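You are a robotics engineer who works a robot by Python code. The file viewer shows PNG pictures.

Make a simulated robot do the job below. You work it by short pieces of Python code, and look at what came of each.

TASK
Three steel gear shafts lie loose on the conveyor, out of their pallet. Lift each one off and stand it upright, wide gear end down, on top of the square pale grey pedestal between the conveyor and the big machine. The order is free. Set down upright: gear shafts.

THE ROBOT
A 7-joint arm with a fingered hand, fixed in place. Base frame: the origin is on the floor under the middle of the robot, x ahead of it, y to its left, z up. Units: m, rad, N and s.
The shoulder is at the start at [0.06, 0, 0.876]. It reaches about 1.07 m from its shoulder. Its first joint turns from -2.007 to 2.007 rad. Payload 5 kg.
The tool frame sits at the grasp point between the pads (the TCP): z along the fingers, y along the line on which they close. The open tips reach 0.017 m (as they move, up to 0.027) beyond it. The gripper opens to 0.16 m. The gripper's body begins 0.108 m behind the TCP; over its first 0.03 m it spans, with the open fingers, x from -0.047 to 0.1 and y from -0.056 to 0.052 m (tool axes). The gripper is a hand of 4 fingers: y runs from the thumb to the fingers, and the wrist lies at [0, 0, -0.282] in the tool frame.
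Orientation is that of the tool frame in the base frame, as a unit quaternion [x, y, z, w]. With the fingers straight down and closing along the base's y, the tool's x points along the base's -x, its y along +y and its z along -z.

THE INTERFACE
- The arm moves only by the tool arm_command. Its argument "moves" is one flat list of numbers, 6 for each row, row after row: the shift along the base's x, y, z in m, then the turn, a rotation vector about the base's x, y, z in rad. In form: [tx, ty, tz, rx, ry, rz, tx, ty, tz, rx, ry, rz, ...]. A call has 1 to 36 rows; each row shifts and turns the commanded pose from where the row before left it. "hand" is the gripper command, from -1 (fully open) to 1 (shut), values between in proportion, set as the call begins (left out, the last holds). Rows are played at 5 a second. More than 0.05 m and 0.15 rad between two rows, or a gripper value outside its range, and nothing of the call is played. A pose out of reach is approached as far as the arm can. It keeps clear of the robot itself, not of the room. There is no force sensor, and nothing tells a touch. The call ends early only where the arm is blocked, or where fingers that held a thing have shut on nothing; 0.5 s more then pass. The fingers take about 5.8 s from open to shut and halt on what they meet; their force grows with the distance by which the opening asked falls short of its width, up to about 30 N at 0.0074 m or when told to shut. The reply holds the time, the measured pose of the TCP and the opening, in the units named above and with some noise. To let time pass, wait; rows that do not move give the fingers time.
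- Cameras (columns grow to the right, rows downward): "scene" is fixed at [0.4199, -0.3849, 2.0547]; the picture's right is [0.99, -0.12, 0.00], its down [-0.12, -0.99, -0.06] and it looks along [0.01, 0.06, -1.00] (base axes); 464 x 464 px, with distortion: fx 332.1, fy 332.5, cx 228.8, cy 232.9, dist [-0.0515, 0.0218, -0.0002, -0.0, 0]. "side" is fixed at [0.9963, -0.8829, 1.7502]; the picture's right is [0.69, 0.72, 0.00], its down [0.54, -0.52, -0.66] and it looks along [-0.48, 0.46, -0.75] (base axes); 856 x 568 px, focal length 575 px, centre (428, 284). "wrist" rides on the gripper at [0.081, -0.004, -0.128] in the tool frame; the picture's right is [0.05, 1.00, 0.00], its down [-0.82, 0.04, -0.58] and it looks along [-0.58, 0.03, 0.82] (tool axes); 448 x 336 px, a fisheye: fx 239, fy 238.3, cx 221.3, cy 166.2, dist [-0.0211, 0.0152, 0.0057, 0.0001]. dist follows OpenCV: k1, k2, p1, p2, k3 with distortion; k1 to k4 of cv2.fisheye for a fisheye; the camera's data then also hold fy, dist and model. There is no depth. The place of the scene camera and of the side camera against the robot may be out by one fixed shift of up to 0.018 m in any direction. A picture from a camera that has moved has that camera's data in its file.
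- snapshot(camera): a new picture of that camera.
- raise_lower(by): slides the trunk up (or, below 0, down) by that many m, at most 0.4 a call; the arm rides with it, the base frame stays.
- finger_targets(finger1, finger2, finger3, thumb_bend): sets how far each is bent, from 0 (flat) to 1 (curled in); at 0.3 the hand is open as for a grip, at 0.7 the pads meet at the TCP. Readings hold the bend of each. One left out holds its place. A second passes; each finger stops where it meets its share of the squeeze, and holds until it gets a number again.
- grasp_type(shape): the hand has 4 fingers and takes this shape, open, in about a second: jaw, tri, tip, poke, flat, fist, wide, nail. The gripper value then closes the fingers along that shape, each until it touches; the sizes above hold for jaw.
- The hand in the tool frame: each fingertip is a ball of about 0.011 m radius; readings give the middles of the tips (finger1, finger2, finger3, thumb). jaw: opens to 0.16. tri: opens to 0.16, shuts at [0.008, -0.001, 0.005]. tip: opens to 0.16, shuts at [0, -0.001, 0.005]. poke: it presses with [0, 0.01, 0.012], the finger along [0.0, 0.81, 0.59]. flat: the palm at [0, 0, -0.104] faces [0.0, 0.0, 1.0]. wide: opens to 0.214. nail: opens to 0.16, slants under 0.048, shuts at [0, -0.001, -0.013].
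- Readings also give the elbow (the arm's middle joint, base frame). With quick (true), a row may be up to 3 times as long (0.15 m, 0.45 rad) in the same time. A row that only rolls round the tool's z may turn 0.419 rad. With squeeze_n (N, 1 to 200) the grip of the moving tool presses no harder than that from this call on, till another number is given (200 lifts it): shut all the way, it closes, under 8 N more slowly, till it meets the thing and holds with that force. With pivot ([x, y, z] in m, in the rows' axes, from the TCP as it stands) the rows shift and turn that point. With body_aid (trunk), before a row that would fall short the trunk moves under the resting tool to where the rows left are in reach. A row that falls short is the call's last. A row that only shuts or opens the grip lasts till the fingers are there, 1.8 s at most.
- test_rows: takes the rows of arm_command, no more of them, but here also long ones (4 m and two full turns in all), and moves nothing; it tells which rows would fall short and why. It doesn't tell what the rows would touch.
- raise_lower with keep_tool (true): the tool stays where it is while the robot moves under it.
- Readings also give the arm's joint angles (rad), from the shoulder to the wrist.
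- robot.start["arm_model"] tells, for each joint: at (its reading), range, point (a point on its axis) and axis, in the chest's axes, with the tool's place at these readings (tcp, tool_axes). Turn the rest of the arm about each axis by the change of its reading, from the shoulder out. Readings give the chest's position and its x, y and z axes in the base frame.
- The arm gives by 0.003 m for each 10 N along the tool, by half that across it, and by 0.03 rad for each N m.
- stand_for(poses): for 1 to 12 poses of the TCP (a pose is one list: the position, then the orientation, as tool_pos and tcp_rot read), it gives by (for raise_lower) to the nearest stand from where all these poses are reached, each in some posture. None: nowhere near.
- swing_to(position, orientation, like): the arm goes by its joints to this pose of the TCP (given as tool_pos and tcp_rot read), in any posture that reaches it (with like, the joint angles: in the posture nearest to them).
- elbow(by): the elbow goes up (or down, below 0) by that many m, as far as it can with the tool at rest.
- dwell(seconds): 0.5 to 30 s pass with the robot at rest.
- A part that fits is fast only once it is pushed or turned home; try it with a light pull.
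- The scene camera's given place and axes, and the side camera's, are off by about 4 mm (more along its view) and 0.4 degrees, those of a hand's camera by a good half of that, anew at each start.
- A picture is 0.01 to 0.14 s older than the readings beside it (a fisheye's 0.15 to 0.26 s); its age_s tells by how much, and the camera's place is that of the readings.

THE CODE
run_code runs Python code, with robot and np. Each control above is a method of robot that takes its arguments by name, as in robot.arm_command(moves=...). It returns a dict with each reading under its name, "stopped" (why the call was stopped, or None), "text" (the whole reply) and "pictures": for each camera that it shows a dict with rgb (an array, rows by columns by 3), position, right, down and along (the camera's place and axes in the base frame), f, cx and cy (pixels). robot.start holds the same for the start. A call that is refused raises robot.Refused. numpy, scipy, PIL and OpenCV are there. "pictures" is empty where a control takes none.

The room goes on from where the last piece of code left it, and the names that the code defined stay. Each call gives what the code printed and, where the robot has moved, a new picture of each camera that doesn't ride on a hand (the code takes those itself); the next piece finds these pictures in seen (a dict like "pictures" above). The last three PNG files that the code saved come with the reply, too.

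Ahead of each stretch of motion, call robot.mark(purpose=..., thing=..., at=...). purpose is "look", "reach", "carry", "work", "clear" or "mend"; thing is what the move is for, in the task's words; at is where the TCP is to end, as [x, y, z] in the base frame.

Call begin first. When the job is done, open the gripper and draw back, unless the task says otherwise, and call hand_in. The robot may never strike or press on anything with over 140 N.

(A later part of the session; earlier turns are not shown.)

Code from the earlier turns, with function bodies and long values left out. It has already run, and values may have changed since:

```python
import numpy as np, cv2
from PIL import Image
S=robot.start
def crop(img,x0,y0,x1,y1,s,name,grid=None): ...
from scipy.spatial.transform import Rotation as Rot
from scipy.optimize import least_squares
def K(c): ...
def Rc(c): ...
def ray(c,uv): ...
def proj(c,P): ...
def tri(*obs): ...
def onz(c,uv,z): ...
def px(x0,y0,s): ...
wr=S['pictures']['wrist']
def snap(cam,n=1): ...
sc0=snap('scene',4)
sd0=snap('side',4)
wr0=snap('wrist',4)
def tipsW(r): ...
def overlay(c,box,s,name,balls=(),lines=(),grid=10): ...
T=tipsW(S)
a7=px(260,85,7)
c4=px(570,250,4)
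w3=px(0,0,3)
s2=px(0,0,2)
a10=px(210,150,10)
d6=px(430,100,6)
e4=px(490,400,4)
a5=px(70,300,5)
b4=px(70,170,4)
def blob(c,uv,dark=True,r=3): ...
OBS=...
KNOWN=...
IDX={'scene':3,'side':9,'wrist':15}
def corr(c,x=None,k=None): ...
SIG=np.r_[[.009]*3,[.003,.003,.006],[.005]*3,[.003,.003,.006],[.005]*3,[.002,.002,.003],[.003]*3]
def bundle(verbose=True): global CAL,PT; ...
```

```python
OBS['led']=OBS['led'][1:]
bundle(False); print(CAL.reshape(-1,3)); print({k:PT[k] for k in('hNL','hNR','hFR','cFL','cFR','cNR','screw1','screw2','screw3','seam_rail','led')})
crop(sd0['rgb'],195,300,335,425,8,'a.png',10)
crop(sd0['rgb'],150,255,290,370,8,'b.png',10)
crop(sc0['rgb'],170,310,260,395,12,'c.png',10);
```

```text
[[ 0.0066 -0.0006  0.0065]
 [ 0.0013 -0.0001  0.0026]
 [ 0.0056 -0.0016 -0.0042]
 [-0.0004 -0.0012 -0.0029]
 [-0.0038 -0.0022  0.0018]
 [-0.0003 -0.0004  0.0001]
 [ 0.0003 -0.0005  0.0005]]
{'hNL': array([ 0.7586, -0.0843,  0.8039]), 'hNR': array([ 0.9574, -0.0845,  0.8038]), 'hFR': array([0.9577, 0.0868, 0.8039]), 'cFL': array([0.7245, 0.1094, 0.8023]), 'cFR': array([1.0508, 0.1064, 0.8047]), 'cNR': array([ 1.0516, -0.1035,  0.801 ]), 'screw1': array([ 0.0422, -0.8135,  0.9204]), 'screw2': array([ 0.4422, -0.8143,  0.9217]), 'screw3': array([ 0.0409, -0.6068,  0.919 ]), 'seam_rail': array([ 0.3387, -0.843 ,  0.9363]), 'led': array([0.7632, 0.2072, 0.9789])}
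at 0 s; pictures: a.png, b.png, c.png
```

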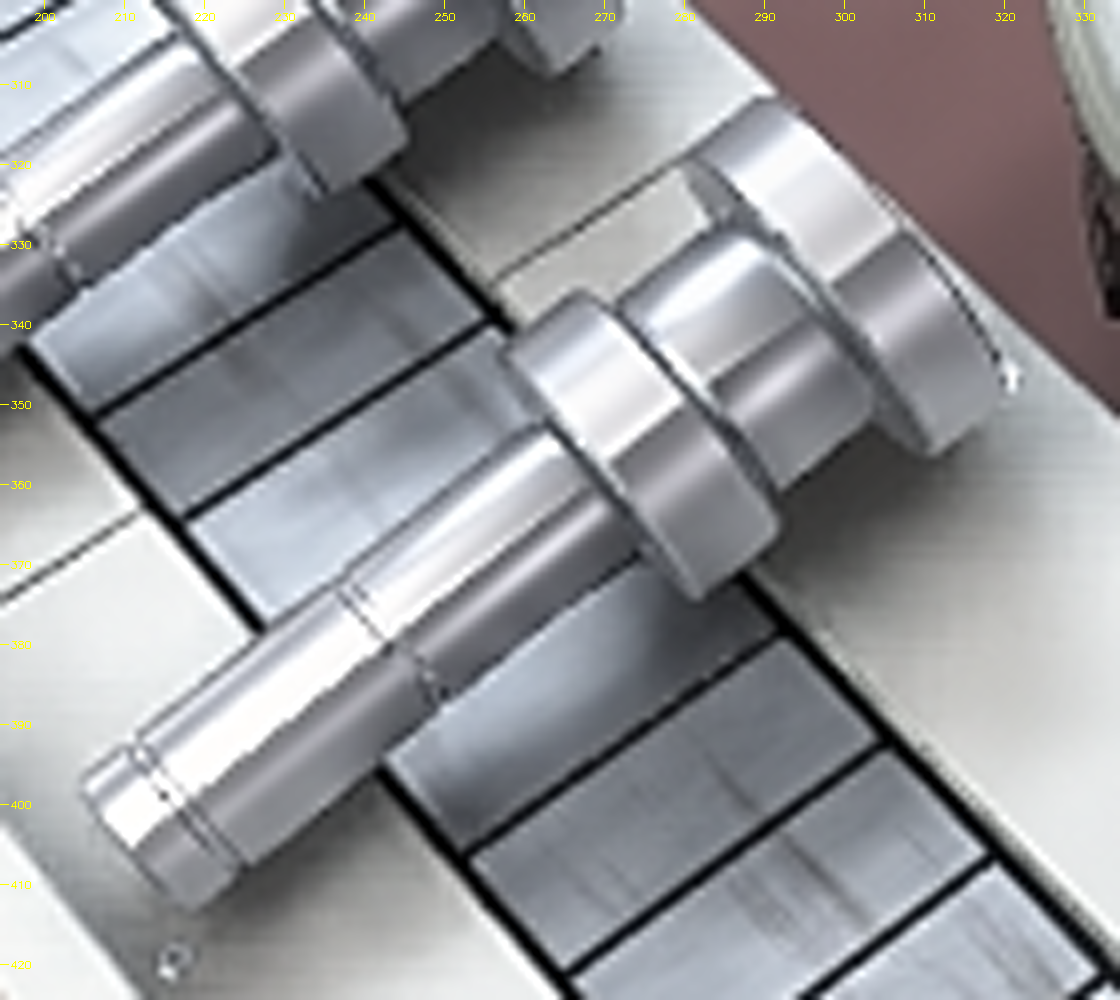

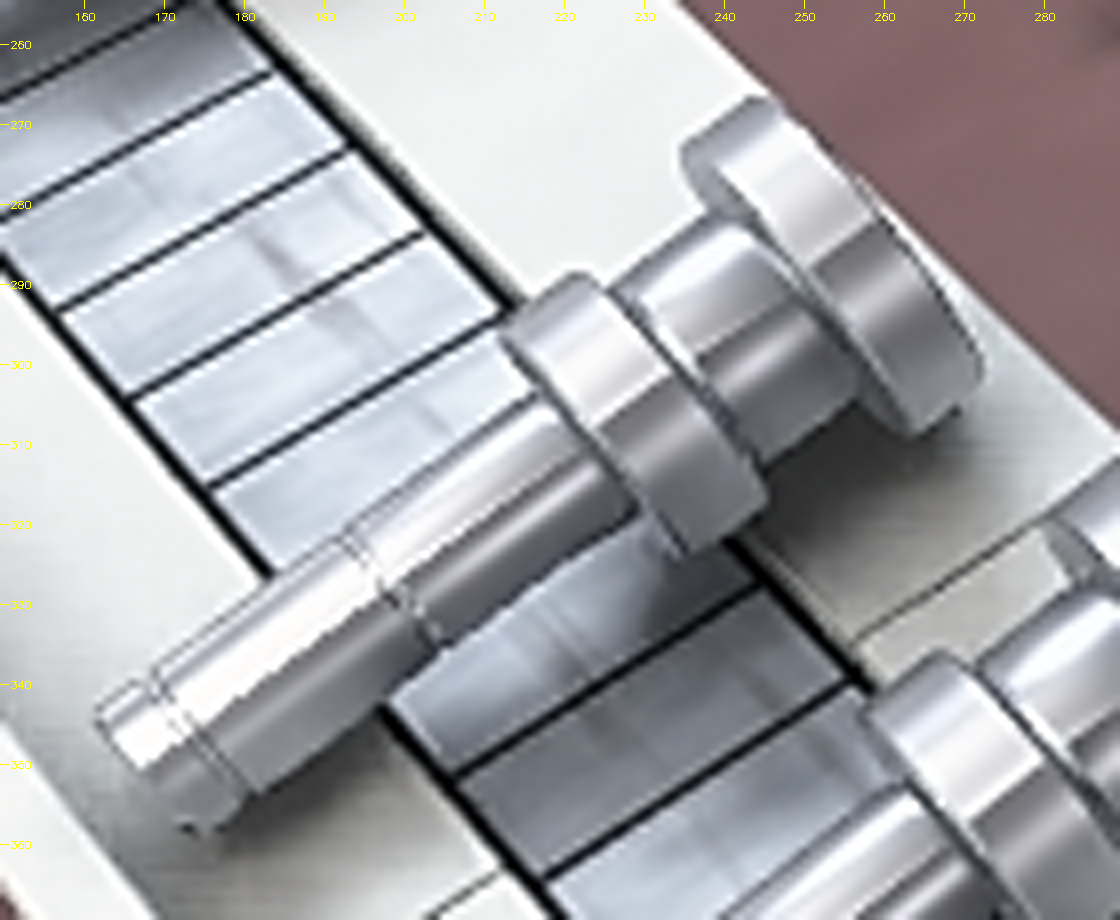

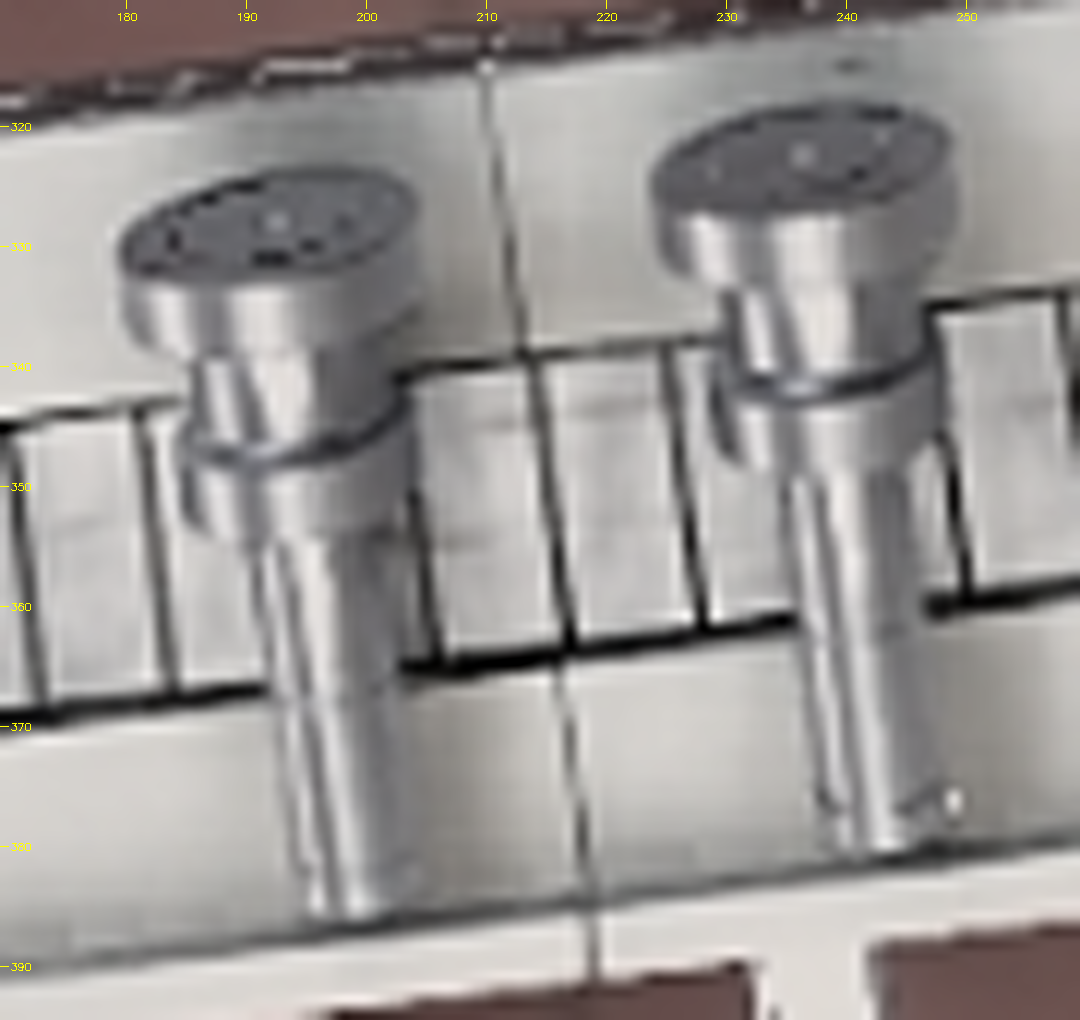

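```python
crop(sd0['rgb'],60,175,205,280,8,'a.png',10)
crop(sc0['rgb'],65,325,135,410,12,'c.png',10);
```

```text
at 0 s; pictures: a.png, c.png
```

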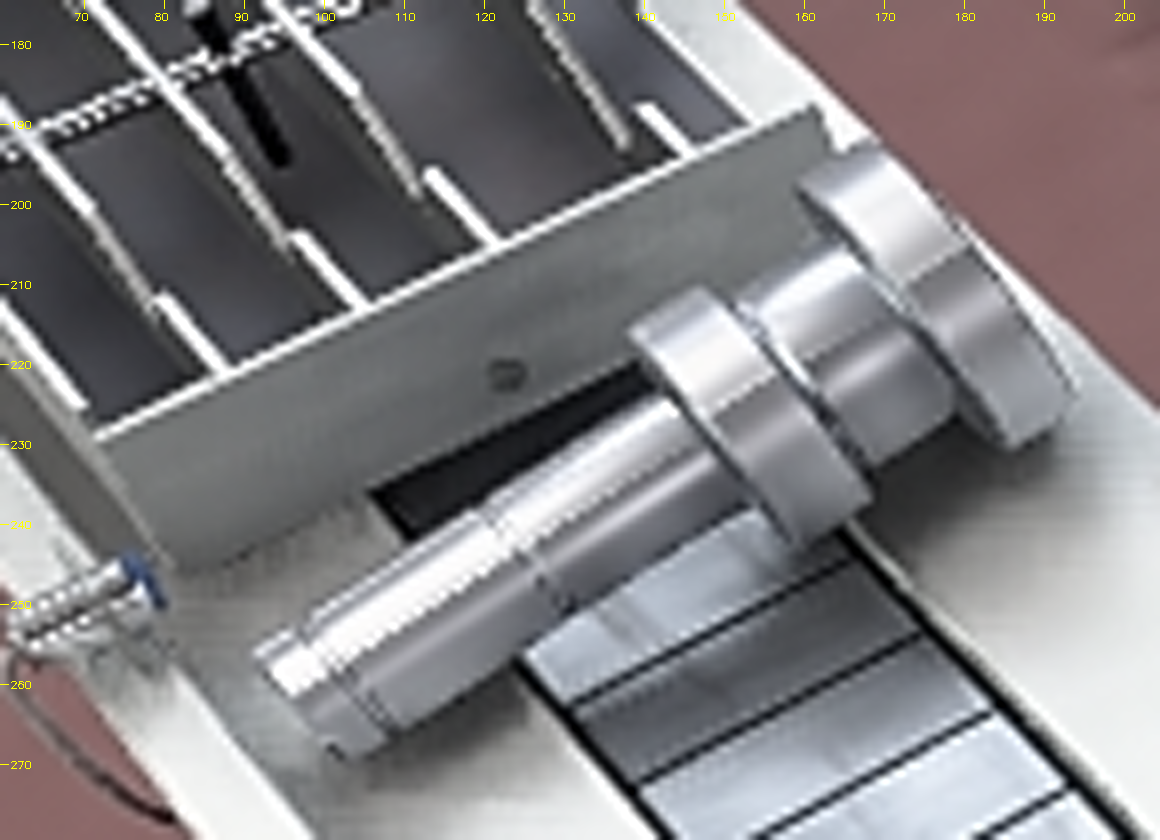

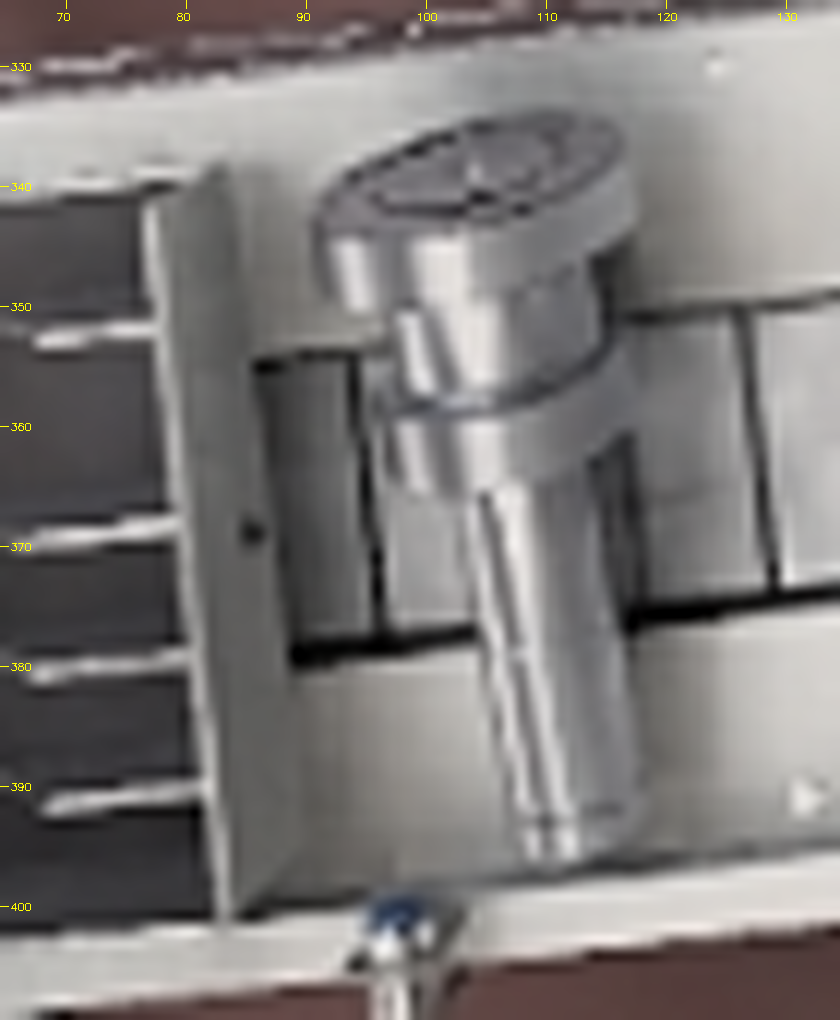

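```python
pC=px(195,300,8); pB=px(150,255,8); pA=px(60,175,8); qBC=px(170,310,12); qA=px(65,325,12)
# station index, radius index, U, L
SIL={'C':[(0,0,pC(768,97),pC(1003,405)),(1,0,pC(680,165),pC(932,457)),(2,1,pC(580,288),pC(780,530)),(3,1,pC(500,352),pC(697,602)),(3,2,pC(530,425),pC(645,555)),(4,2,pC(338,585),pC(447,700)),(5,2,pC(130,742),pC(243,868)),(6,3,pC(78,783),pC(188,912)),(7,4,pC(715,228),pC(870,425))],
'B':[(0,0,pB(760,95),pB(982,388)),(1,0,pB(680,150),pB(912,435)),(2,1,pB(577,270),pB(768,500)),(3,1,pB(497,328),pB(688,560)),(3,2,pB(528,395),pB(638,520)),(4,2,pB(340,530),pB(447,648)),(5,2,pB(148,675),pB(252,797)),(6,3,pB(95,712),pB(198,838)),(7,4,pB(710,215),pB(858,400))],
'A':[(0,0,pA(872,140),pA(1075,410)),(1,0,pA(797,182),pA(1010,450)),(2,1,pA(700,287),pA(872,500)),(3,1,pA(628,332),pA(797,550)),(3,2,pA(660,392),pA(755,508)),(4,2,pA(478,508),pA(577,612)),(5,2,pA(300,622),pA(397,738)),(6,3,pA(254,652),pA(348,768)),(7,4,pA(830,245),pA(955,420))]}
CEN={'C':(qBC(803,158),qBC(876,828)),'B':(qBC(270,223),qBC(360,897)),'A':(qA(470,174),qA(580,838))}
def axis(yaw,tilt): return np.array([np.sin(yaw)*np.cos(tilt),-np.cos(yaw)*np.cos(tilt),-np.sin(tilt)])
def silpts(c,P,ax,r):
    v=c['position']-P; v=v-ax*(v@ax); d=np.linalg.norm(v); v/=d; n=np.cross(ax,v); k=r/d
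    return [P+r*(k*v+s*np.sqrt(1-k*k)*n) for s in(1,-1)]
def fitshafts():
    global SH,ST,RA
    cs,cd=corr(sc0),corr(sd0)
    def res(x):
        st=np.r_[0,x[15:22]]; ra=x[22:27]; r=[]
        for i,k in enumerate('ABC'):
            P=x[5*i:5*i+3]; ax=axis(*x[5*i+3:5*i+5])
            for si,ri,U,L in SIL[k]:
                u=proj(cd,np.array(silpts(cd,P+ax*st[si],ax,ra[ri]))); u=u[np.argsort(u[:,1])]
                r+= [u[0]-U,u[1]-L]
            r+=[2*(proj(cs,P)[0]-CEN[k][0]),2*(proj(cs,P+ax*st[6])[0]-CEN[k][1])*[1,.5]]
        return np.concatenate(r)
    x0=np.r_[-.03,-.63,.96,0,.1,.27,-.63,.96,0,.1,.42,-.63,.96,0,.1,.02,.06,.08,.14,.2,.21,.025,.042,.033,.019,.018,.026]
    o=least_squares(res,x0,x_scale=.01); x=o.x
    SH={k:x[5*i:5*i+5] for i,k in enumerate('ABC')}; ST=np.r_[0,x[15:22]]; RA=x[22:27]
    print(SH,ST,RA,np.sqrt(np.mean(o.fun**2)))
fitshafts()
cs,cd=corr(sc0),corr(sd0)
print('wall top near',tri((cs,qA(148,205)),(cd,pA(815,104))),'far',tri((cs,qA(225,915)),(cd,pA(93,437))),'hole',tri((cs,qA(252,533)),(cd,pA(507,374))))
```

```text
{'A': array([-0.0147, -0.6192,  0.9631, -0.0097,  0.1442]), 'B': array([ 0.278 , -0.6193,  0.963 , -0.007 ,  0.1427]), 'C': array([ 0.4245, -0.6196,  0.9621, -0.0154,  0.1513])} [0.     0.0204 0.0543 0.0774 0.1282 0.1782 0.1916 0.0246] [0.0416 0.0333 0.0174 0.0172 0.0266] 0.5044039627494266
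wall top near (array([-0.1027, -0.6165,  0.9679]), [array([-0.1,  0.1]), array([0.2, 0. ])]) far (array([-0.1039, -0.8092,  0.9684]), [array([-0.1,  0.2]), array([0.4, 0.1])]) hole (array([-0.0998, -0.7175,  0.9351]), [array([-0.1,  0.1]), array([0.2, 0. ])])
at 0 s; pictures: none, as the robot has not moved
```

```python
print('smudge',tri((cs,a7(395,407)),(cd,c4(378,298))),tri((cs,a7(541,222)),(cd,c4(637,311))))
AM=S['arm_model']; Q0=np.array(AM['at']); PTS=np.array(AM['point']); AX=np.array(AM['axis']); AX/=np.linalg.norm(AX,axis=1)[:,None]; RG=np.array(AM['range'])
R0=np.array(AM['tool_axes']).T
def fk(q,h,allp=False):
    R=np.eye(3); t=np.zeros(3); ps=[]
    for i in range(7):
        ps.append(R@PTS[i]+t+[0,0,h])
        Ri=Rot.from_rotvec(AX[i]*(q[i]-Q0[i])).as_matrix(); t=t+R@(PTS[i]-Ri@PTS[i]); R=R@Ri
    p=R@np.array(AM['tcp'])+t+[0,0,h]
    return (p,R@R0,np.array(ps)) if allp else (p,R@R0)
for e in(.035,.1,.2,.3,.4,.5,.7):
    q=Q0.copy(); q[3]=e; ps=fk(q,0,True)[2]; print(e,np.linalg.norm(ps[5]-ps[1]))
SG=.067; DZ=.011
def grasp(k,delta,gamma,sh=None):
    s=SH[k] if sh is None else sh; a=axis(*s[3:5]); G=s[:3]+a*SG
    z=np.array([0,0,-1.]); z=z-a*(z@a); z/=np.linalg.norm(z); R=np.c_[a,np.cross(z,a),z]
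    R=Rot.from_matrix(R)*Rot.from_rotvec([gamma,0,0])*Rot.from_rotvec([0,-delta,0])
    return G-R.apply([0,-.001,DZ]),R
ZP=.804
def place(xy,phi,delta,dz=0):
    z=np.array([np.cos(phi),np.sin(phi),0]); a=np.array([0,0,1.])
    R=Rot.from_matrix(np.c_[a,np.cross(z,a),z])*Rot.from_rotvec([0,-delta,0])
    return np.r_[xy,ZP+SG+dz]-R.apply([0,-.001,DZ]),R
print(place([.9,0],.5,.1)[1].as_matrix())
for k,d,g in[('A',.1,0),('A',.05,0),('B',.05,0),('B',0,0),('B',.05,.1),('C',0,.2),('C',0,.3),('C',-.05,.2),('C',-.1,.15),('C',-.1,.2),('C',-.14,.1),('C',-.14,.2)]:
    p,R=grasp(k,d,g); w=p+R.apply([0,0,-.282]); r=robot.stand_for(poses=[list(p)+list(R.as_quat())])
    print(k,d,g,p,R.apply([0,0,1]),w,round(np.hypot(w[0]-.06,w[1]),3),r['text'])
```

```text
smudge (array([ 0.8162, -0.0151,  0.8066]), [array([-0. ,  0.1]), array([ 0.1, -0. ])]) (array([0.9143, 0.0804, 0.8018]), [array([-0.2,  0.2]), array([ 0.5, -0.1])])
0.035 0.781319137018547
0.1 0.7830274737922537
0.2 0.7840405746506166
0.3 0.7830941081557998
0.4 0.7801904404384468
0.5 0.775336830572569
0.7 0.7598331646273988
[[ 0.0876  0.4794  0.8732]
 [ 0.0479 -0.8776  0.477 ]
 [ 0.995  -0.     -0.0998]]
A 0.1 0 [-0.0164 -0.6882  0.9642] [ 0.0023  0.2418 -0.9703] [-0.017  -0.7564  1.2378] 0.76 by: None
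A 0.05 0 [-0.0164 -0.6876  0.9643] [ 0.0019  0.193  -0.9812] [-0.0169 -0.7421  1.241 ] 0.746 by: None
B 0.05 0 [ 0.2766 -0.6877  0.9642] [ 0.0013  0.1915 -0.9815] [ 0.2762 -0.7417  1.241 ] 0.773 by: None
B 0 0 [ 0.2766 -0.6872  0.9643] [ 0.001   0.1422 -0.9898] [ 0.2763 -0.7273  1.2435] 0.759 by: None
B 0.05 0.1 [ 0.2755 -0.6877  0.9641] [ 0.101   0.1901 -0.9766] [ 0.247  -0.7413  1.2395] 0.765 by: None
C 0 0.2 [ 0.4203 -0.6874  0.9625] [ 0.2009  0.1447 -0.9689] [ 0.3636 -0.7282  1.2357] 0.789 by: None
C 0 0.3 [ 0.4192 -0.6873  0.9621] [ 0.2977  0.1394 -0.9444] [ 0.3353 -0.7266  1.2284] 0.777 by: None
C -0.05 0.2 [ 0.4203 -0.6868  0.9625] [ 0.1999  0.0951 -0.9752] [ 0.3639 -0.7136  1.2375] 0.776 by: None
C -0.1 0.15 [ 0.4208 -0.6863  0.9627] [ 0.1494  0.0473 -0.9876] [ 0.3787 -0.6997  1.2412] 0.769 by: None
C -0.1 0.2 [ 0.4203 -0.6863  0.9626] [ 0.1984  0.0453 -0.9791] [ 0.3644 -0.699   1.2387] 0.762 by: None
C -0.14 0.1 [ 0.4214 -0.6859  0.9629] [ 0.099  0.009 -0.995] [ 0.3935 -0.6885  1.2435] 0.765 by: None
C -0.14 0.2 [ 0.4203 -0.6858  0.9626] [ 0.1968  0.0053 -0.9804] [ 0.3648 -0.6873  1.2391] 0.752 by: None
at 0 s; pictures: scene, side
```

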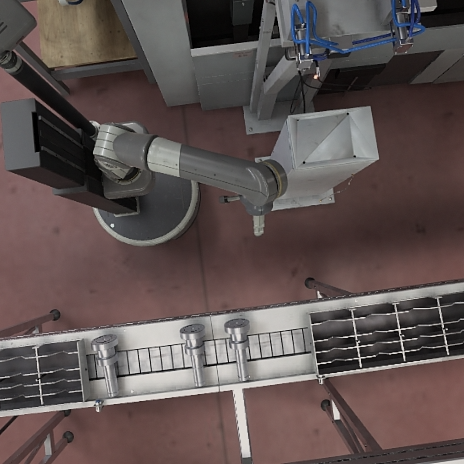

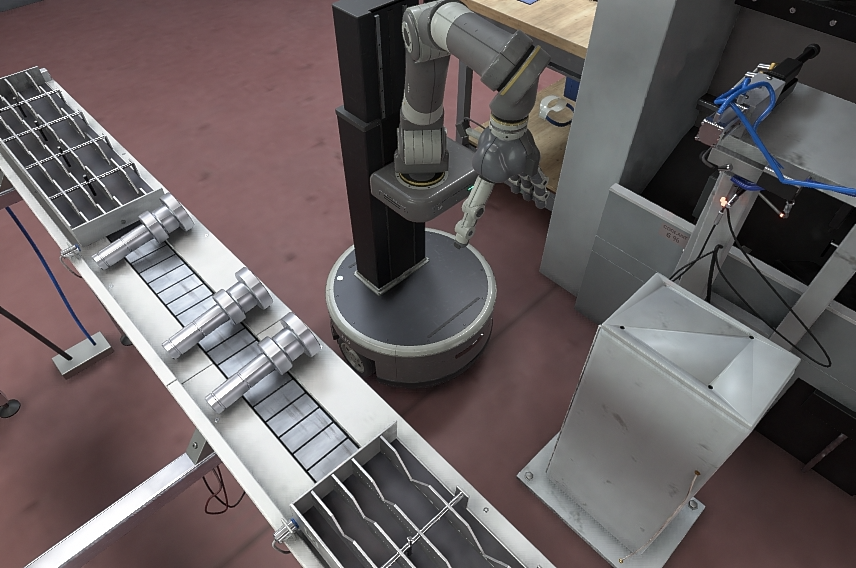

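```python
for k in 'ABC':
  for d in(0,-.1,-.2,-.3,-.4,-.6):
    for g in(0,.2,.4):
        p,R=grasp(k,d,g); w=p+R.apply([0,0,-.282]); r=robot.stand_for(poses=[list(p)+list(R.as_quat())])
        R2=R*Rot.from_rotvec([0,0,np.pi]); r2=robot.stand_for(poses=[list(p)+list(R2.as_quat())])
        print(k,d,g,round(np.hypot(w[0]-.06,w[1]),3),r['text'],'| flipped',r2['text'])
p,R=grasp('A',.05,0); Rn=Rot.from_quat(S['tcp_rot'])
print(robot.test_rows(moves=list(p-S['tool_pos'])+list((R*Rn.inv()).as_rotvec()))['text'])
```

```text
A 0 0 0.732 by: 0.3 | flipped by: 0.3
A 0 0.2 0.739 by: 0.3 | flipped by: 0.3
A 0 0.4 0.748 by: None | flipped by: None
A -0.1 0 0.703 by: 0.3 | flipped by: 0.3
A -0.1 0.2 0.71 by: 0.3 | flipped by: 0.3
A -0.1 0.4 0.719 by: 0.3 | flipped by: 0.3
A -0.2 0 0.673 by: 0.3 | flipped by: 0.3
A -0.2 0.2 0.681 by: 0.3 | flipped by: 0.3
A -0.2 0.4 0.691 by: 0.3 | flipped by: 0.3
A -0.3 0 0.645 by: 0.3 | flipped by: 0.3
A -0.3 0.2 0.652 by: 0.3 | flipped by: 0.3
A -0.3 0.4 0.662 by: 0.3 | flipped by: 0.3
A -0.4 0 0.616 by: 0.3 | flipped by: 0.3
A -0.4 0.2 0.624 by: 0.3 | flipped by: 0.3
A -0.4 0.4 0.634 by: 0.3 | flipped by: 0.3
A -0.6 0 0.562 by: 0.1 | flipped by: 0.1
A -0.6 0.2 0.569 by: 0.1 | flipped by: 0.1
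A -0.6 0.4 0.578 by: 0.1 | flipped by: 0.1
B 0 0 0.759 by: None | flipped by: None
B 0 0.2 0.743 by: 0.4 | flipped by: 0.4
B 0 0.4 0.73 by: 0.3 | flipped by: 0.3
B -0.1 0 0.731 by: 0.3 | flipped by: 0.3
B -0.1 0.2 0.715 by: 0.3 | flipped by: 0.3
B -0.1 0.4 0.702 by: 0.3 | flipped by: 0.3
B -0.2 0 0.703 by: 0.3 | flipped by: 0.3
B -0.2 0.2 0.686 by: 0.3 | flipped by: 0.3
B -0.2 0.4 0.673 by: 0.3 | flipped by: 0.3
B -0.3 0 0.675 by: 0.3 | flipped by: 0.3
B -0.3 0.2 0.659 by: 0.3 | flipped by: 0.3
B -0.3 0.4 0.645 by: 0.3 | flipped by: 0.3
B -0.4 0 0.648 by: 0.3 | flipped by: 0.3
B -0.4 0.2 0.631 by: 0.3 | flipped by: 0.3
B -0.4 0.4 0.618 by: 0.2 | flipped by: 0.2
B -0.6 0 0.597 by: 0.2 | flipped by: 0.2
B -0.6 0.2 0.58 by: 0.1 | flipped by: 0.1
B -0.6 0.4 0.566 by: 0.1 | flipped by: 0.1
C 0 0 0.815 by: None | flipped by: None
C 0 0.2 0.789 by: None | flipped by: None
C 0 0.4 0.766 by: None | flipped by: None
C -0.1 0 0.789 by: None | flipped by: None
C -0.1 0.2 0.762 by: None | flipped by: None
C -0.1 0.4 0.739 by: 0.3 | flipped by: 0.3
C -0.2 0 0.763 by: None | flipped by: None
C -0.2 0.2 0.736 by: 0.3 | flipped by: 0.3
C -0.2 0.4 0.712 by: 0.3 | flipped by: 0.3
C -0.3 0 0.738 by: 0.3 | flipped by: 0.3
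C -0.3 0.2 0.711 by: 0.3 | flipped by: 0.3
C -0.3 0.4 0.686 by: 0.3 | flipped by: 0.3
C -0.4 0 0.713 by: 0.3 | flipped by: 0.3
C -0.4 0.2 0.686 by: 0.3 | flipped by: 0.3
C -0.4 0.4 0.661 by: 0.3 | flipped by: 0.3
C -0.6 0 0.667 by: 0.3 | flipped by: 0.3
C -0.6 0.2 0.641 by: 0.3 | flipped by: 0.3
C -0.6 0.4 0.617 by: 0.2 | flipped by: 0.2
would fall short: row 1 (row 1: joint 7 at its end (1 is at the shoulder); short by 0.548 m and 1.222 rad; the last pose is in reach with the trunk moved by 0.15 m; with body_aid the robot looks for a place from which the rows are in reach)
fingertips at the last pose, as now bent (base frame): [[-0.106, -0.715, 0.951], [-0.106, -0.686, 0.956], [-0.105, -0.656, 0.962], [0.076, -0.688, 0.959]]
at 0 s; pictures: scene, side
```

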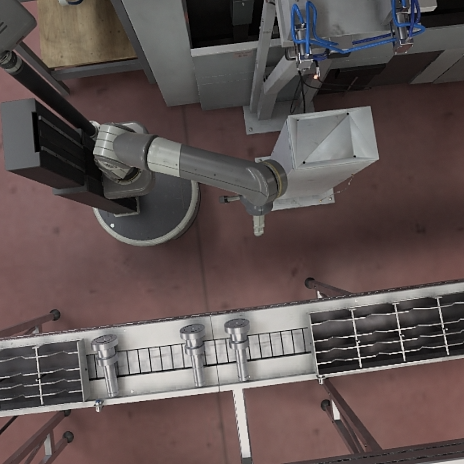

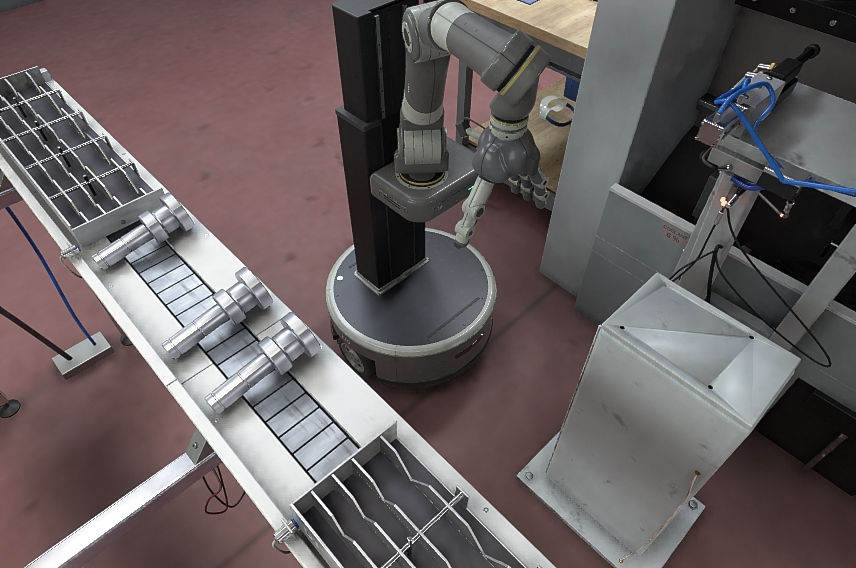

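```python
RH=Rot.from_matrix(np.c_[[0,0,1.],[0,-1.,0],[1.,0,0]])
def ori(psi,th): return Rot.from_rotvec([0,0,psi])*Rot.from_rotvec([0,th,0])*RH
def ikstep(q,p,R,h):
    q=q.copy()
    for it in range(60):
        p0,R_=fk(q,h); e=np.r_[p-p0,.3*(R*Rot.from_matrix(R_).inv()).as_rotvec()]
        if np.linalg.norm(e)<1e-4: break
        J=np.zeros((6,7))
        for i in range(7):
            d=q.copy(); d[i]+=1e-5; p1,R1=fk(d,h); J[:,i]=np.r_[p1-p0,.3*Rot.from_matrix(R1@R_.T).as_rotvec()]/1e-5
        dq=J.T@np.linalg.solve(J@J.T+1e-4*np.eye(6),e); q+=dq*min(1,.2/np.abs(dq).max())
    return q,np.linalg.norm(e)
def sm(u,a=0,b=1):
    u=np.clip((u-a)/(b-a),0,1); return u*u*(3-2*u)
def bez(P,u):
    P=[np.array(p,float) for p in P]
    while len(P)>1: P=[(1-u)*a+u*b for a,b in zip(P[:-1],P[1:])]
    return P[0]
def oripath(Ra,pa,Rb,pb,fy=lambda u:u,fp=lambda u:u):
    ea=(ori(*pa).inv()*Ra).as_rotvec(); eb=(ori(*pb).inv()*Rb).as_rotvec()
    return lambda u: ori(pa[0]+(pb[0]-pa[0])*fy(u),pa[1]+(pb[1]-pa[1])*fp(u))*Rot.from_rotvec(ea*(1-u)+eb*u)
def sample(fp,fr,v=.045,w=.14,ramp=3,N=400):
    us=np.linspace(0,1,N+1); P=np.array([fp(u) for u in us]); Rs=[fr(u) for u in us]
    c=np.r_[0,np.cumsum([max(np.linalg.norm(P[i+1]-P[i])/v,(Rs[i+1]*Rs[i].inv()).magnitude()/w) for i in range(N)])]
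    n=1
    while True:
        sp=np.array([min(1,(i+1)/(ramp+1),(n-i)/(ramp+1)) for i in range(n)])
        if sp.sum()>=c[-1]: break
        n+=1
    uu=np.interp(np.r_[0,np.cumsum(sp)]/sp.sum()*c[-1],c,us)
    return [(fp(u),fr(u)) for u in uu]
def rows(path): return [float(x) for (p0,R_0),(p1,R1) in zip(path[:-1],path[1:]) for x in np.r_[p1-p0,(R1*R_0.inv()).as_rotvec()]]
def sim(path,q,h,ev=4):
    for i,(p,R) in enumerate(path):
        q2,e=ikstep(q,p,R,h); d=np.abs(q2-q).max(); q=q2
        if i%ev==0 or i==len(path)-1 or e>1e-3: print(i,np.round(p,3),np.round(q,2),round(d,2),round(np.linalg.norm(p+R.apply([0,0,-.282])-[.06,0,h]),3),'LIM' if ((q<RG[:,0])|(q>RG[:,1])).any() else '', 'ERR' if e>1e-3 else '')
    return q
H=1.195
pS=np.array(S['tool_pos'])+[0,0,.32]
pg,Rg=grasp('A',.08,0); ph=pg+[0,0,.085]
pth=sample(lambda u:bez([pS,[.42,-.55,1.28],[.03,-.67,1.17],ph],u),oripath(Rn,(np.pi,np.pi/2),Rg,(-np.pi/2,np.pi/2+.22),fp=lambda u:sm(u,.6,1)),w=.147,ramp=2)
print(len(pth)-1); q=sim(pth,Q0.copy(),H)
pp,Rp=place([.985,.035],.55,.08,.04)
pl=pg+[0,0,.06]
pth2=sample(lambda u:bez([pl,pl+[.03,.12,.14],[.62,-.55,1.1],[.93,-.1,1.05],pp],u),oripath(Rg,(-np.pi/2,np.pi/2+.22),Rp,(.55,.08),fy=lambda u:sm(u,0,.9),fp=lambda u:sm(u,0,.95)))
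print(len(pth2)-1); q=sim(pth2,q,H,2)
```

```text
35
0 [ 0.523 -0.248  1.385] [ 0.7   0.29  0.29  1.1  -0.86  2.19 -2.77] 0.01 0.706  
4 [ 0.488 -0.326  1.356] [ 0.79  0.3   0.2   1.15 -0.77  2.08 -2.46] 0.11 0.697  
8 [ 0.424 -0.417  1.317] [ 0.9   0.33  0.07  1.22 -0.66  1.95 -2.04] 0.1 0.685  
12 [ 0.347 -0.493  1.278] [ 1.    0.37 -0.06  1.26 -0.56  1.83 -1.63] 0.1 0.677  
16 [ 0.263 -0.555  1.238] [ 1.09  0.43 -0.19  1.27 -0.45  1.74 -1.23] 0.1 0.675  
20 [ 0.179 -0.605  1.197] [ 1.17  0.53 -0.32  1.25 -0.34  1.67 -0.83] 0.1 0.679  
24 [ 0.102 -0.642  1.156] [ 1.22  0.65 -0.46  1.19 -0.25  1.63 -0.4 ] 0.11 0.69  
28 [ 0.039 -0.668  1.114] [ 1.28  0.84 -0.59  1.02 -0.22  1.75 -0.  ] 0.09 0.72  
32 [-0.004 -0.684  1.071] [ 1.41  1.07 -0.67  0.73 -0.2   2.03  0.35] 0.09 0.757  
35 [-0.016 -0.688  1.049] [ 1.46  1.15 -0.7   0.64 -0.15  2.1   0.57] 0.04 0.766  
33
0 [-0.016 -0.688  1.024] [ 1.45  1.16 -0.7   0.68 -0.1   2.03  0.6 ] 0.08 0.762  
2 [-0.005 -0.668  1.047] [ 1.37  1.05 -0.71  0.87 -0.09  1.94  0.61] 0.12 0.741  
4 [ 0.052 -0.63   1.079] [ 1.17  0.84 -0.74  1.21 -0.03  1.7   0.64] 0.18 0.687  
6 [ 0.131 -0.597  1.095] [ 0.95  0.65 -0.75  1.47  0.04  1.43  0.68] 0.13 0.631  
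8 [ 0.212 -0.565  1.102] [ 0.77  0.49 -0.73  1.67  0.11  1.18  0.71] 0.12 0.581  
10 [ 0.292 -0.532  1.103] [ 0.64  0.38 -0.67  1.82  0.2   0.94  0.71] 0.12 0.54  
12 [ 0.372 -0.496  1.101] [ 0.59  0.3  -0.56  1.94  0.36  0.73  0.61] 0.1 0.507  
14 [ 0.449 -0.458  1.095] [ 0.64  0.28 -0.38  2.01  0.64  0.56  0.35] 0.16 0.485  
16 [ 0.525 -0.416  1.087] [ 0.76  0.31 -0.13  2.04  1.05  0.47 -0.1 ] 0.25 0.475  
18 [ 0.599 -0.371  1.077] [ 0.84  0.4   0.05  2.03  1.46  0.51 -0.61] 0.25 0.479  
20 [ 0.67  -0.322  1.065] [ 0.83  0.53  0.14  1.97  1.65  0.64 -0.97] 0.16 0.498  
22 [ 0.737 -0.268  1.051] [ 0.8   0.68  0.21  1.85  1.69  0.77 -1.17] 0.09 0.531  
24 [ 0.8   -0.211  1.033] [ 0.75  0.85  0.27  1.7   1.66  0.88 -1.28] 0.09 0.575  
26 [ 0.858 -0.15   1.012] [ 0.68  1.04  0.33  1.5   1.59  0.95 -1.32] 0.1 0.624  
28 [ 0.911 -0.086  0.986] [ 0.58  1.22  0.37  1.28  1.56  0.99 -1.33] 0.11 0.672  
30 [ 0.954 -0.019  0.95 ] [ 0.46  1.39  0.4   1.07  1.6   0.97 -1.35] 0.1 0.71  
32 [0.973 0.021 0.919] [ 0.38  1.49  0.42  0.94  1.63  0.93 -1.35] 0.05 0.731  
33 [0.976 0.028 0.912] [ 0.37  1.51  0.42  0.91  1.63  0.92 -1.34] 0.03 0.735
at 0 s; pictures: none, as the robot has not moved
```

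```python
robot.mark(purpose='reach',thing='left gear shaft',at=[float(x) for x in pg])
r=robot.raise_lower(by=.32); print(r['text'])
pS=np.array(r['tool_pos']); Rn=Rot.from_quat(r['tcp_rot'])
pth=sample(lambda u:bez([pS,[.42,-.55,1.28],[.03,-.67,1.17],ph],u),oripath(Rn,(np.pi,np.pi/2),Rg,(-np.pi/2,np.pi/2+.22),fp=lambda u:sm(u,.6,1)),w=.147,ramp=2)
print(len(pth)-1,robot.test_rows(moves=rows(pth)+[0,0,-.085,0,0,0])['text'])
```

```text
time: 4.3
tool_pos: [0.5239, -0.2487, 1.3846]
tcp_rot: [0.0, 1.0, 0.0, 0.0]
grip_width: 0.1601
shape: jaw
bend: [0.3, 0.3, 0.3, 0.3]
fingertips: [[0.0298, 0.0897, 0.0073], [-0.0006, 0.0899, 0.0069], [-0.0296, 0.0904, 0.0071], [0.0, -0.0923, 0.0038]]
joint angles: [0.691, 0.291, 0.284, 1.108, -0.85, 2.185, -2.772]
elbow: [0.179, -0.0867, 1.557]
trunk travel left (down, up): [-0.805, 0.185]
chest position: [0.0001, -0.0001, 1.1953]
chest axes: [[1.0, 0.0, -0.0001], [0.0, 1.0, 0.0], [0.0001, 0.0, 1.0]]
35 every row is in reach
fingertips at the last pose, as now bent (base frame): [[-0.107, -0.714, 0.95], [-0.106, -0.685, 0.957], [-0.106, -0.656, 0.963], [0.076, -0.688, 0.96]]
at 4 s; pictures: scene, side
```

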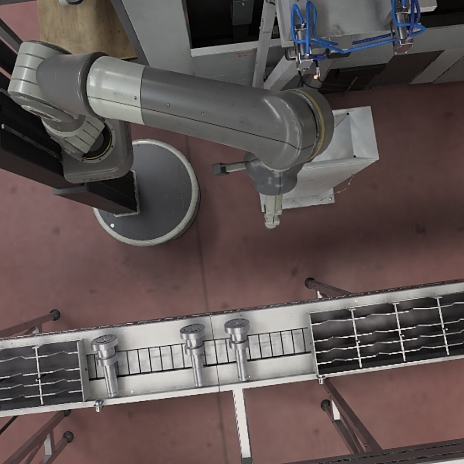

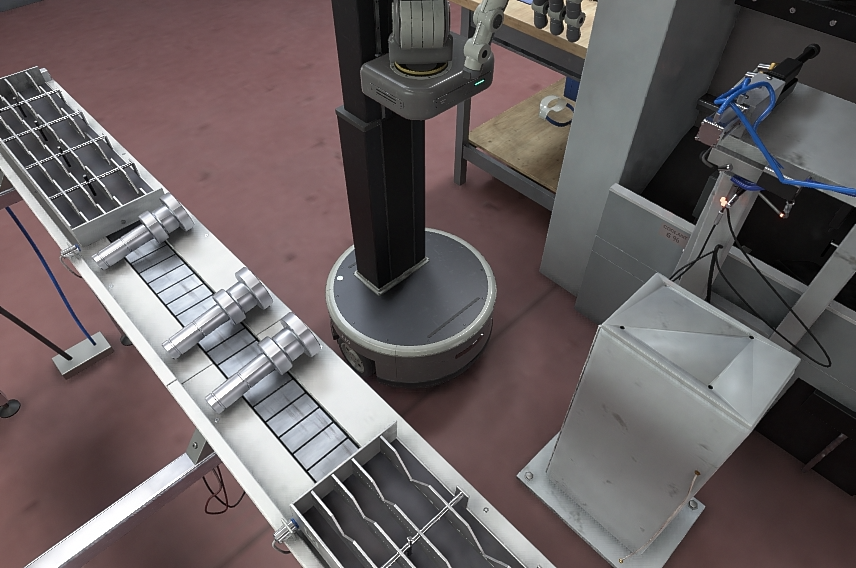

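```python
def snapk(cam,n=3):
    c=snap(cam,n); c['k']=cam; return c
r1=r; wr1=snapk('wrist'); sd1=snapk('side'); sc1=snapk('scene')
def hv(w): return 1-2*w/.16
r=robot.arm_command(moves=rows(pth),hand=hv(.092)); print(r['text']); CMD=pth[-1]
r2=r; wr2=snapk('wrist'); sd2=snapk('side'); sc2=snapk('scene')
def rings(P,ax):
    e1=np.cross(ax,[1,0.01,0]); e1/=np.linalg.norm(e1); e2=np.cross(ax,e1); t=np.linspace(0,2*np.pi,49)[:,None]
    return [P+ax*ST[s]+RA[k]*(np.cos(t)*e1+np.sin(t)*e2) for s,k in[(0,0),(1,0),(2,1),(3,1),(4,2),(6,3)]]
def shr(k): return rings(SH[k][:3],axis(*SH[k][3:5]))
T2=tipsW(r2)
overlay(corr(wr2),(0,0,448,336),3,'a.png',[(t,.011) for t in T2],shr('A'),20)
overlay(corr(sd2),(60,60,230,280),5,'b.png',[(t,.011) for t in T2])
overlay(corr(wr1),(180,40,400,260),5,'c.png',[(p,.004) for p in PT.values()]);
```

```text
time: 11.8
tool_pos: [-0.0162, -0.6876, 1.0488]
tcp_rot: [-0.699, 0.706, 0.079, 0.08]
grip_width: 0.0919
shape: jaw
bend: [0.47, 0.47, 0.47, 0.47]
fingertips: [[0.0298, 0.0555, 0.0059], [0.0003, 0.0563, 0.0067], [-0.0302, 0.0554, 0.0057], [-0.0006, -0.0594, 0.0041]]
joint angles: [1.463, 1.15, -0.707, 0.639, -0.143, 2.101, 0.571]
elbow: [0.0768, -0.3623, 1.3274]
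joints allow a turn about the tool's z of: [3.142, -3.84]
trunk travel left (down, up): [-0.805, 0.185]
chest position: [-0.0002, 0.0009, 1.1945]
chest axes: [[1.0, 0.0, -0.0001], [0.0, 1.0, 0.0001], [0.0001, -0.0001, 1.0]]
at 12 s; pictures: scene, side, a.png, b.png, c.png
```

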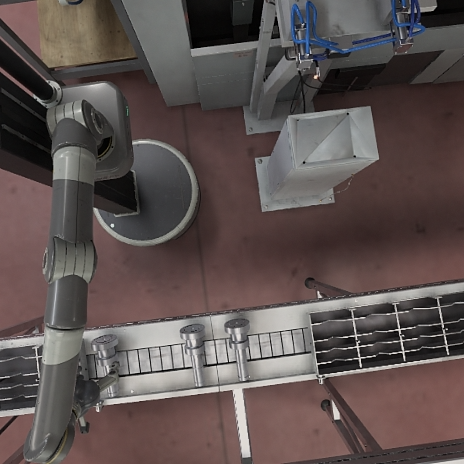

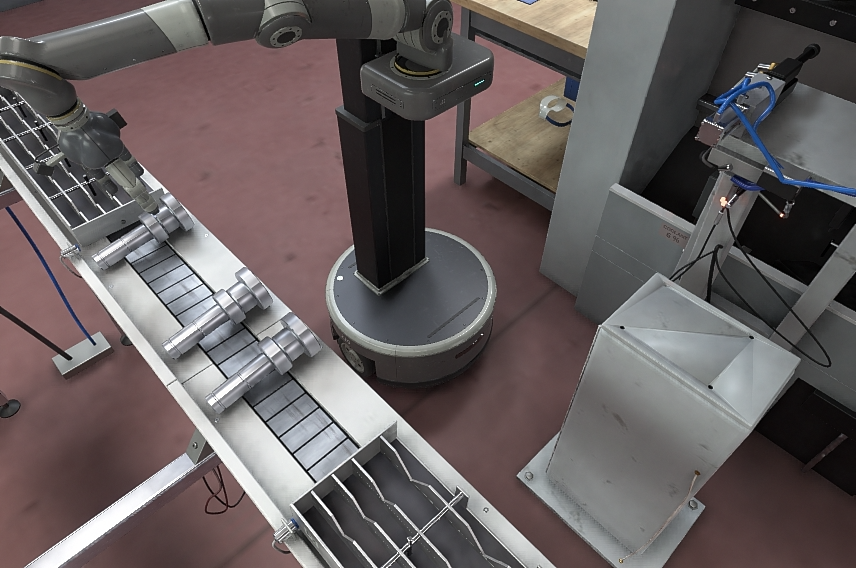

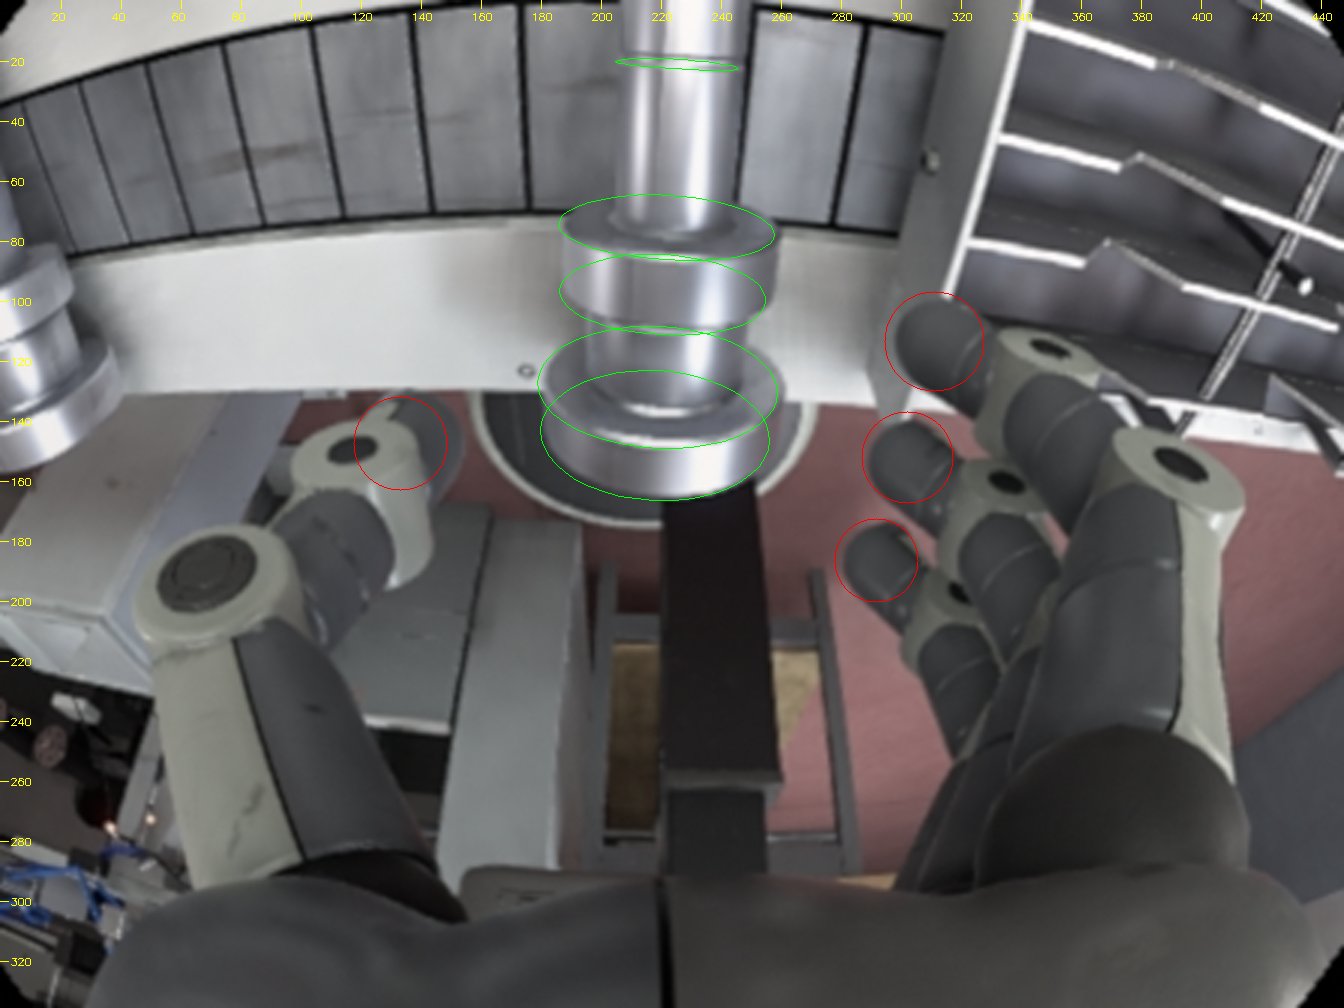

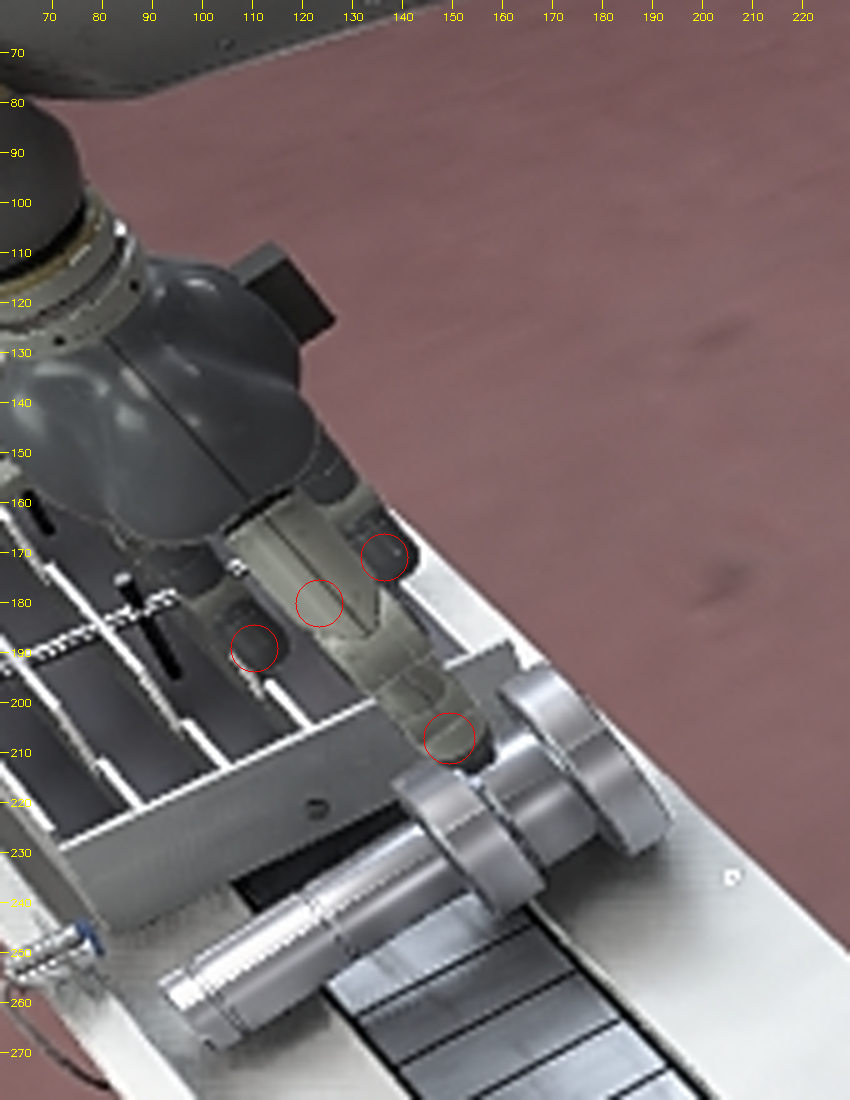

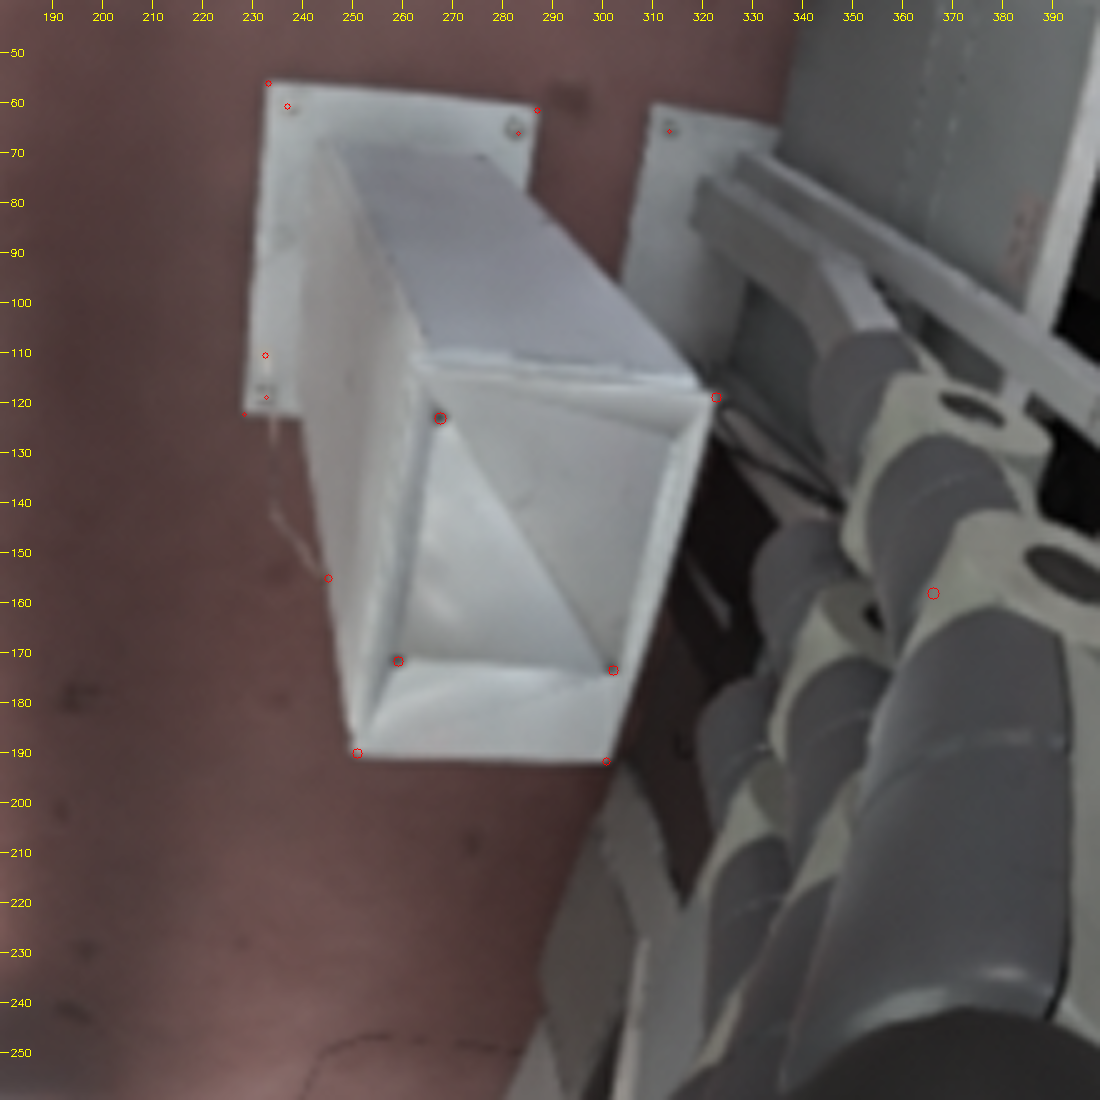

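```python
def toolcam(c,r):
    R=Rot.from_quat(r['tcp_rot']).inv(); d=dict(c); d['position']=R.apply(c['position']-np.array(r['tool_pos']))
    for k in('right','down','along'): d[k]=R.apply(c[k])
    return d
wt=toolcam(corr(wr2),r2); print(wt['position'],Rc(wt))
def onx(c,uv,x):
    o,d=ray(c,uv); return o+d*(x-o[0])/d[0]
for n,uv in {'distal':(1049,349),'distal out':(1098,358),'mid':(1181,465),'mid out':(1243,490)}.items(): print(n,onx(wt,w3(*uv),.041))
for n,uv in {'t distal':(352,449),'t distal out':(291,462),'t mid':(207,573),'t mid out':(135,600)}.items(): print(n,onx(wt,w3(*uv),.013))
crop(np.clip(sd2['rgb']*1.7,0,255).astype(np.uint8),10,70,180,230,6,'a.png',10)
crop(np.clip(sc2['rgb']*1.6,0,255).astype(np.uint8),20,330,140,464,7,'b.png',10)
crop(np.clip(sc1['rgb']*1.7,0,255).astype(np.uint8),200,100,350,240,6,'c.png',10);
```

```text
[ 0.0807 -0.0042 -0.1282] [[ 0.0544  0.9985 -0.0008]
 [-0.8144  0.0438 -0.5787]
 [-0.5777  0.0322  0.8156]]
distal [ 0.041   0.0671 -0.0199]
distal out [ 0.041   0.0781 -0.0206]
mid [ 0.041   0.0711 -0.0581]
mid out [ 0.041   0.0806 -0.0634]
t distal [ 0.013  -0.0593 -0.0205]
t distal out [ 0.013  -0.0704 -0.0257]
t mid [ 0.013  -0.0716 -0.0577]
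t mid out [ 0.013  -0.0821 -0.0655]
at 12 s; pictures: a.png, b.png, c.png
```

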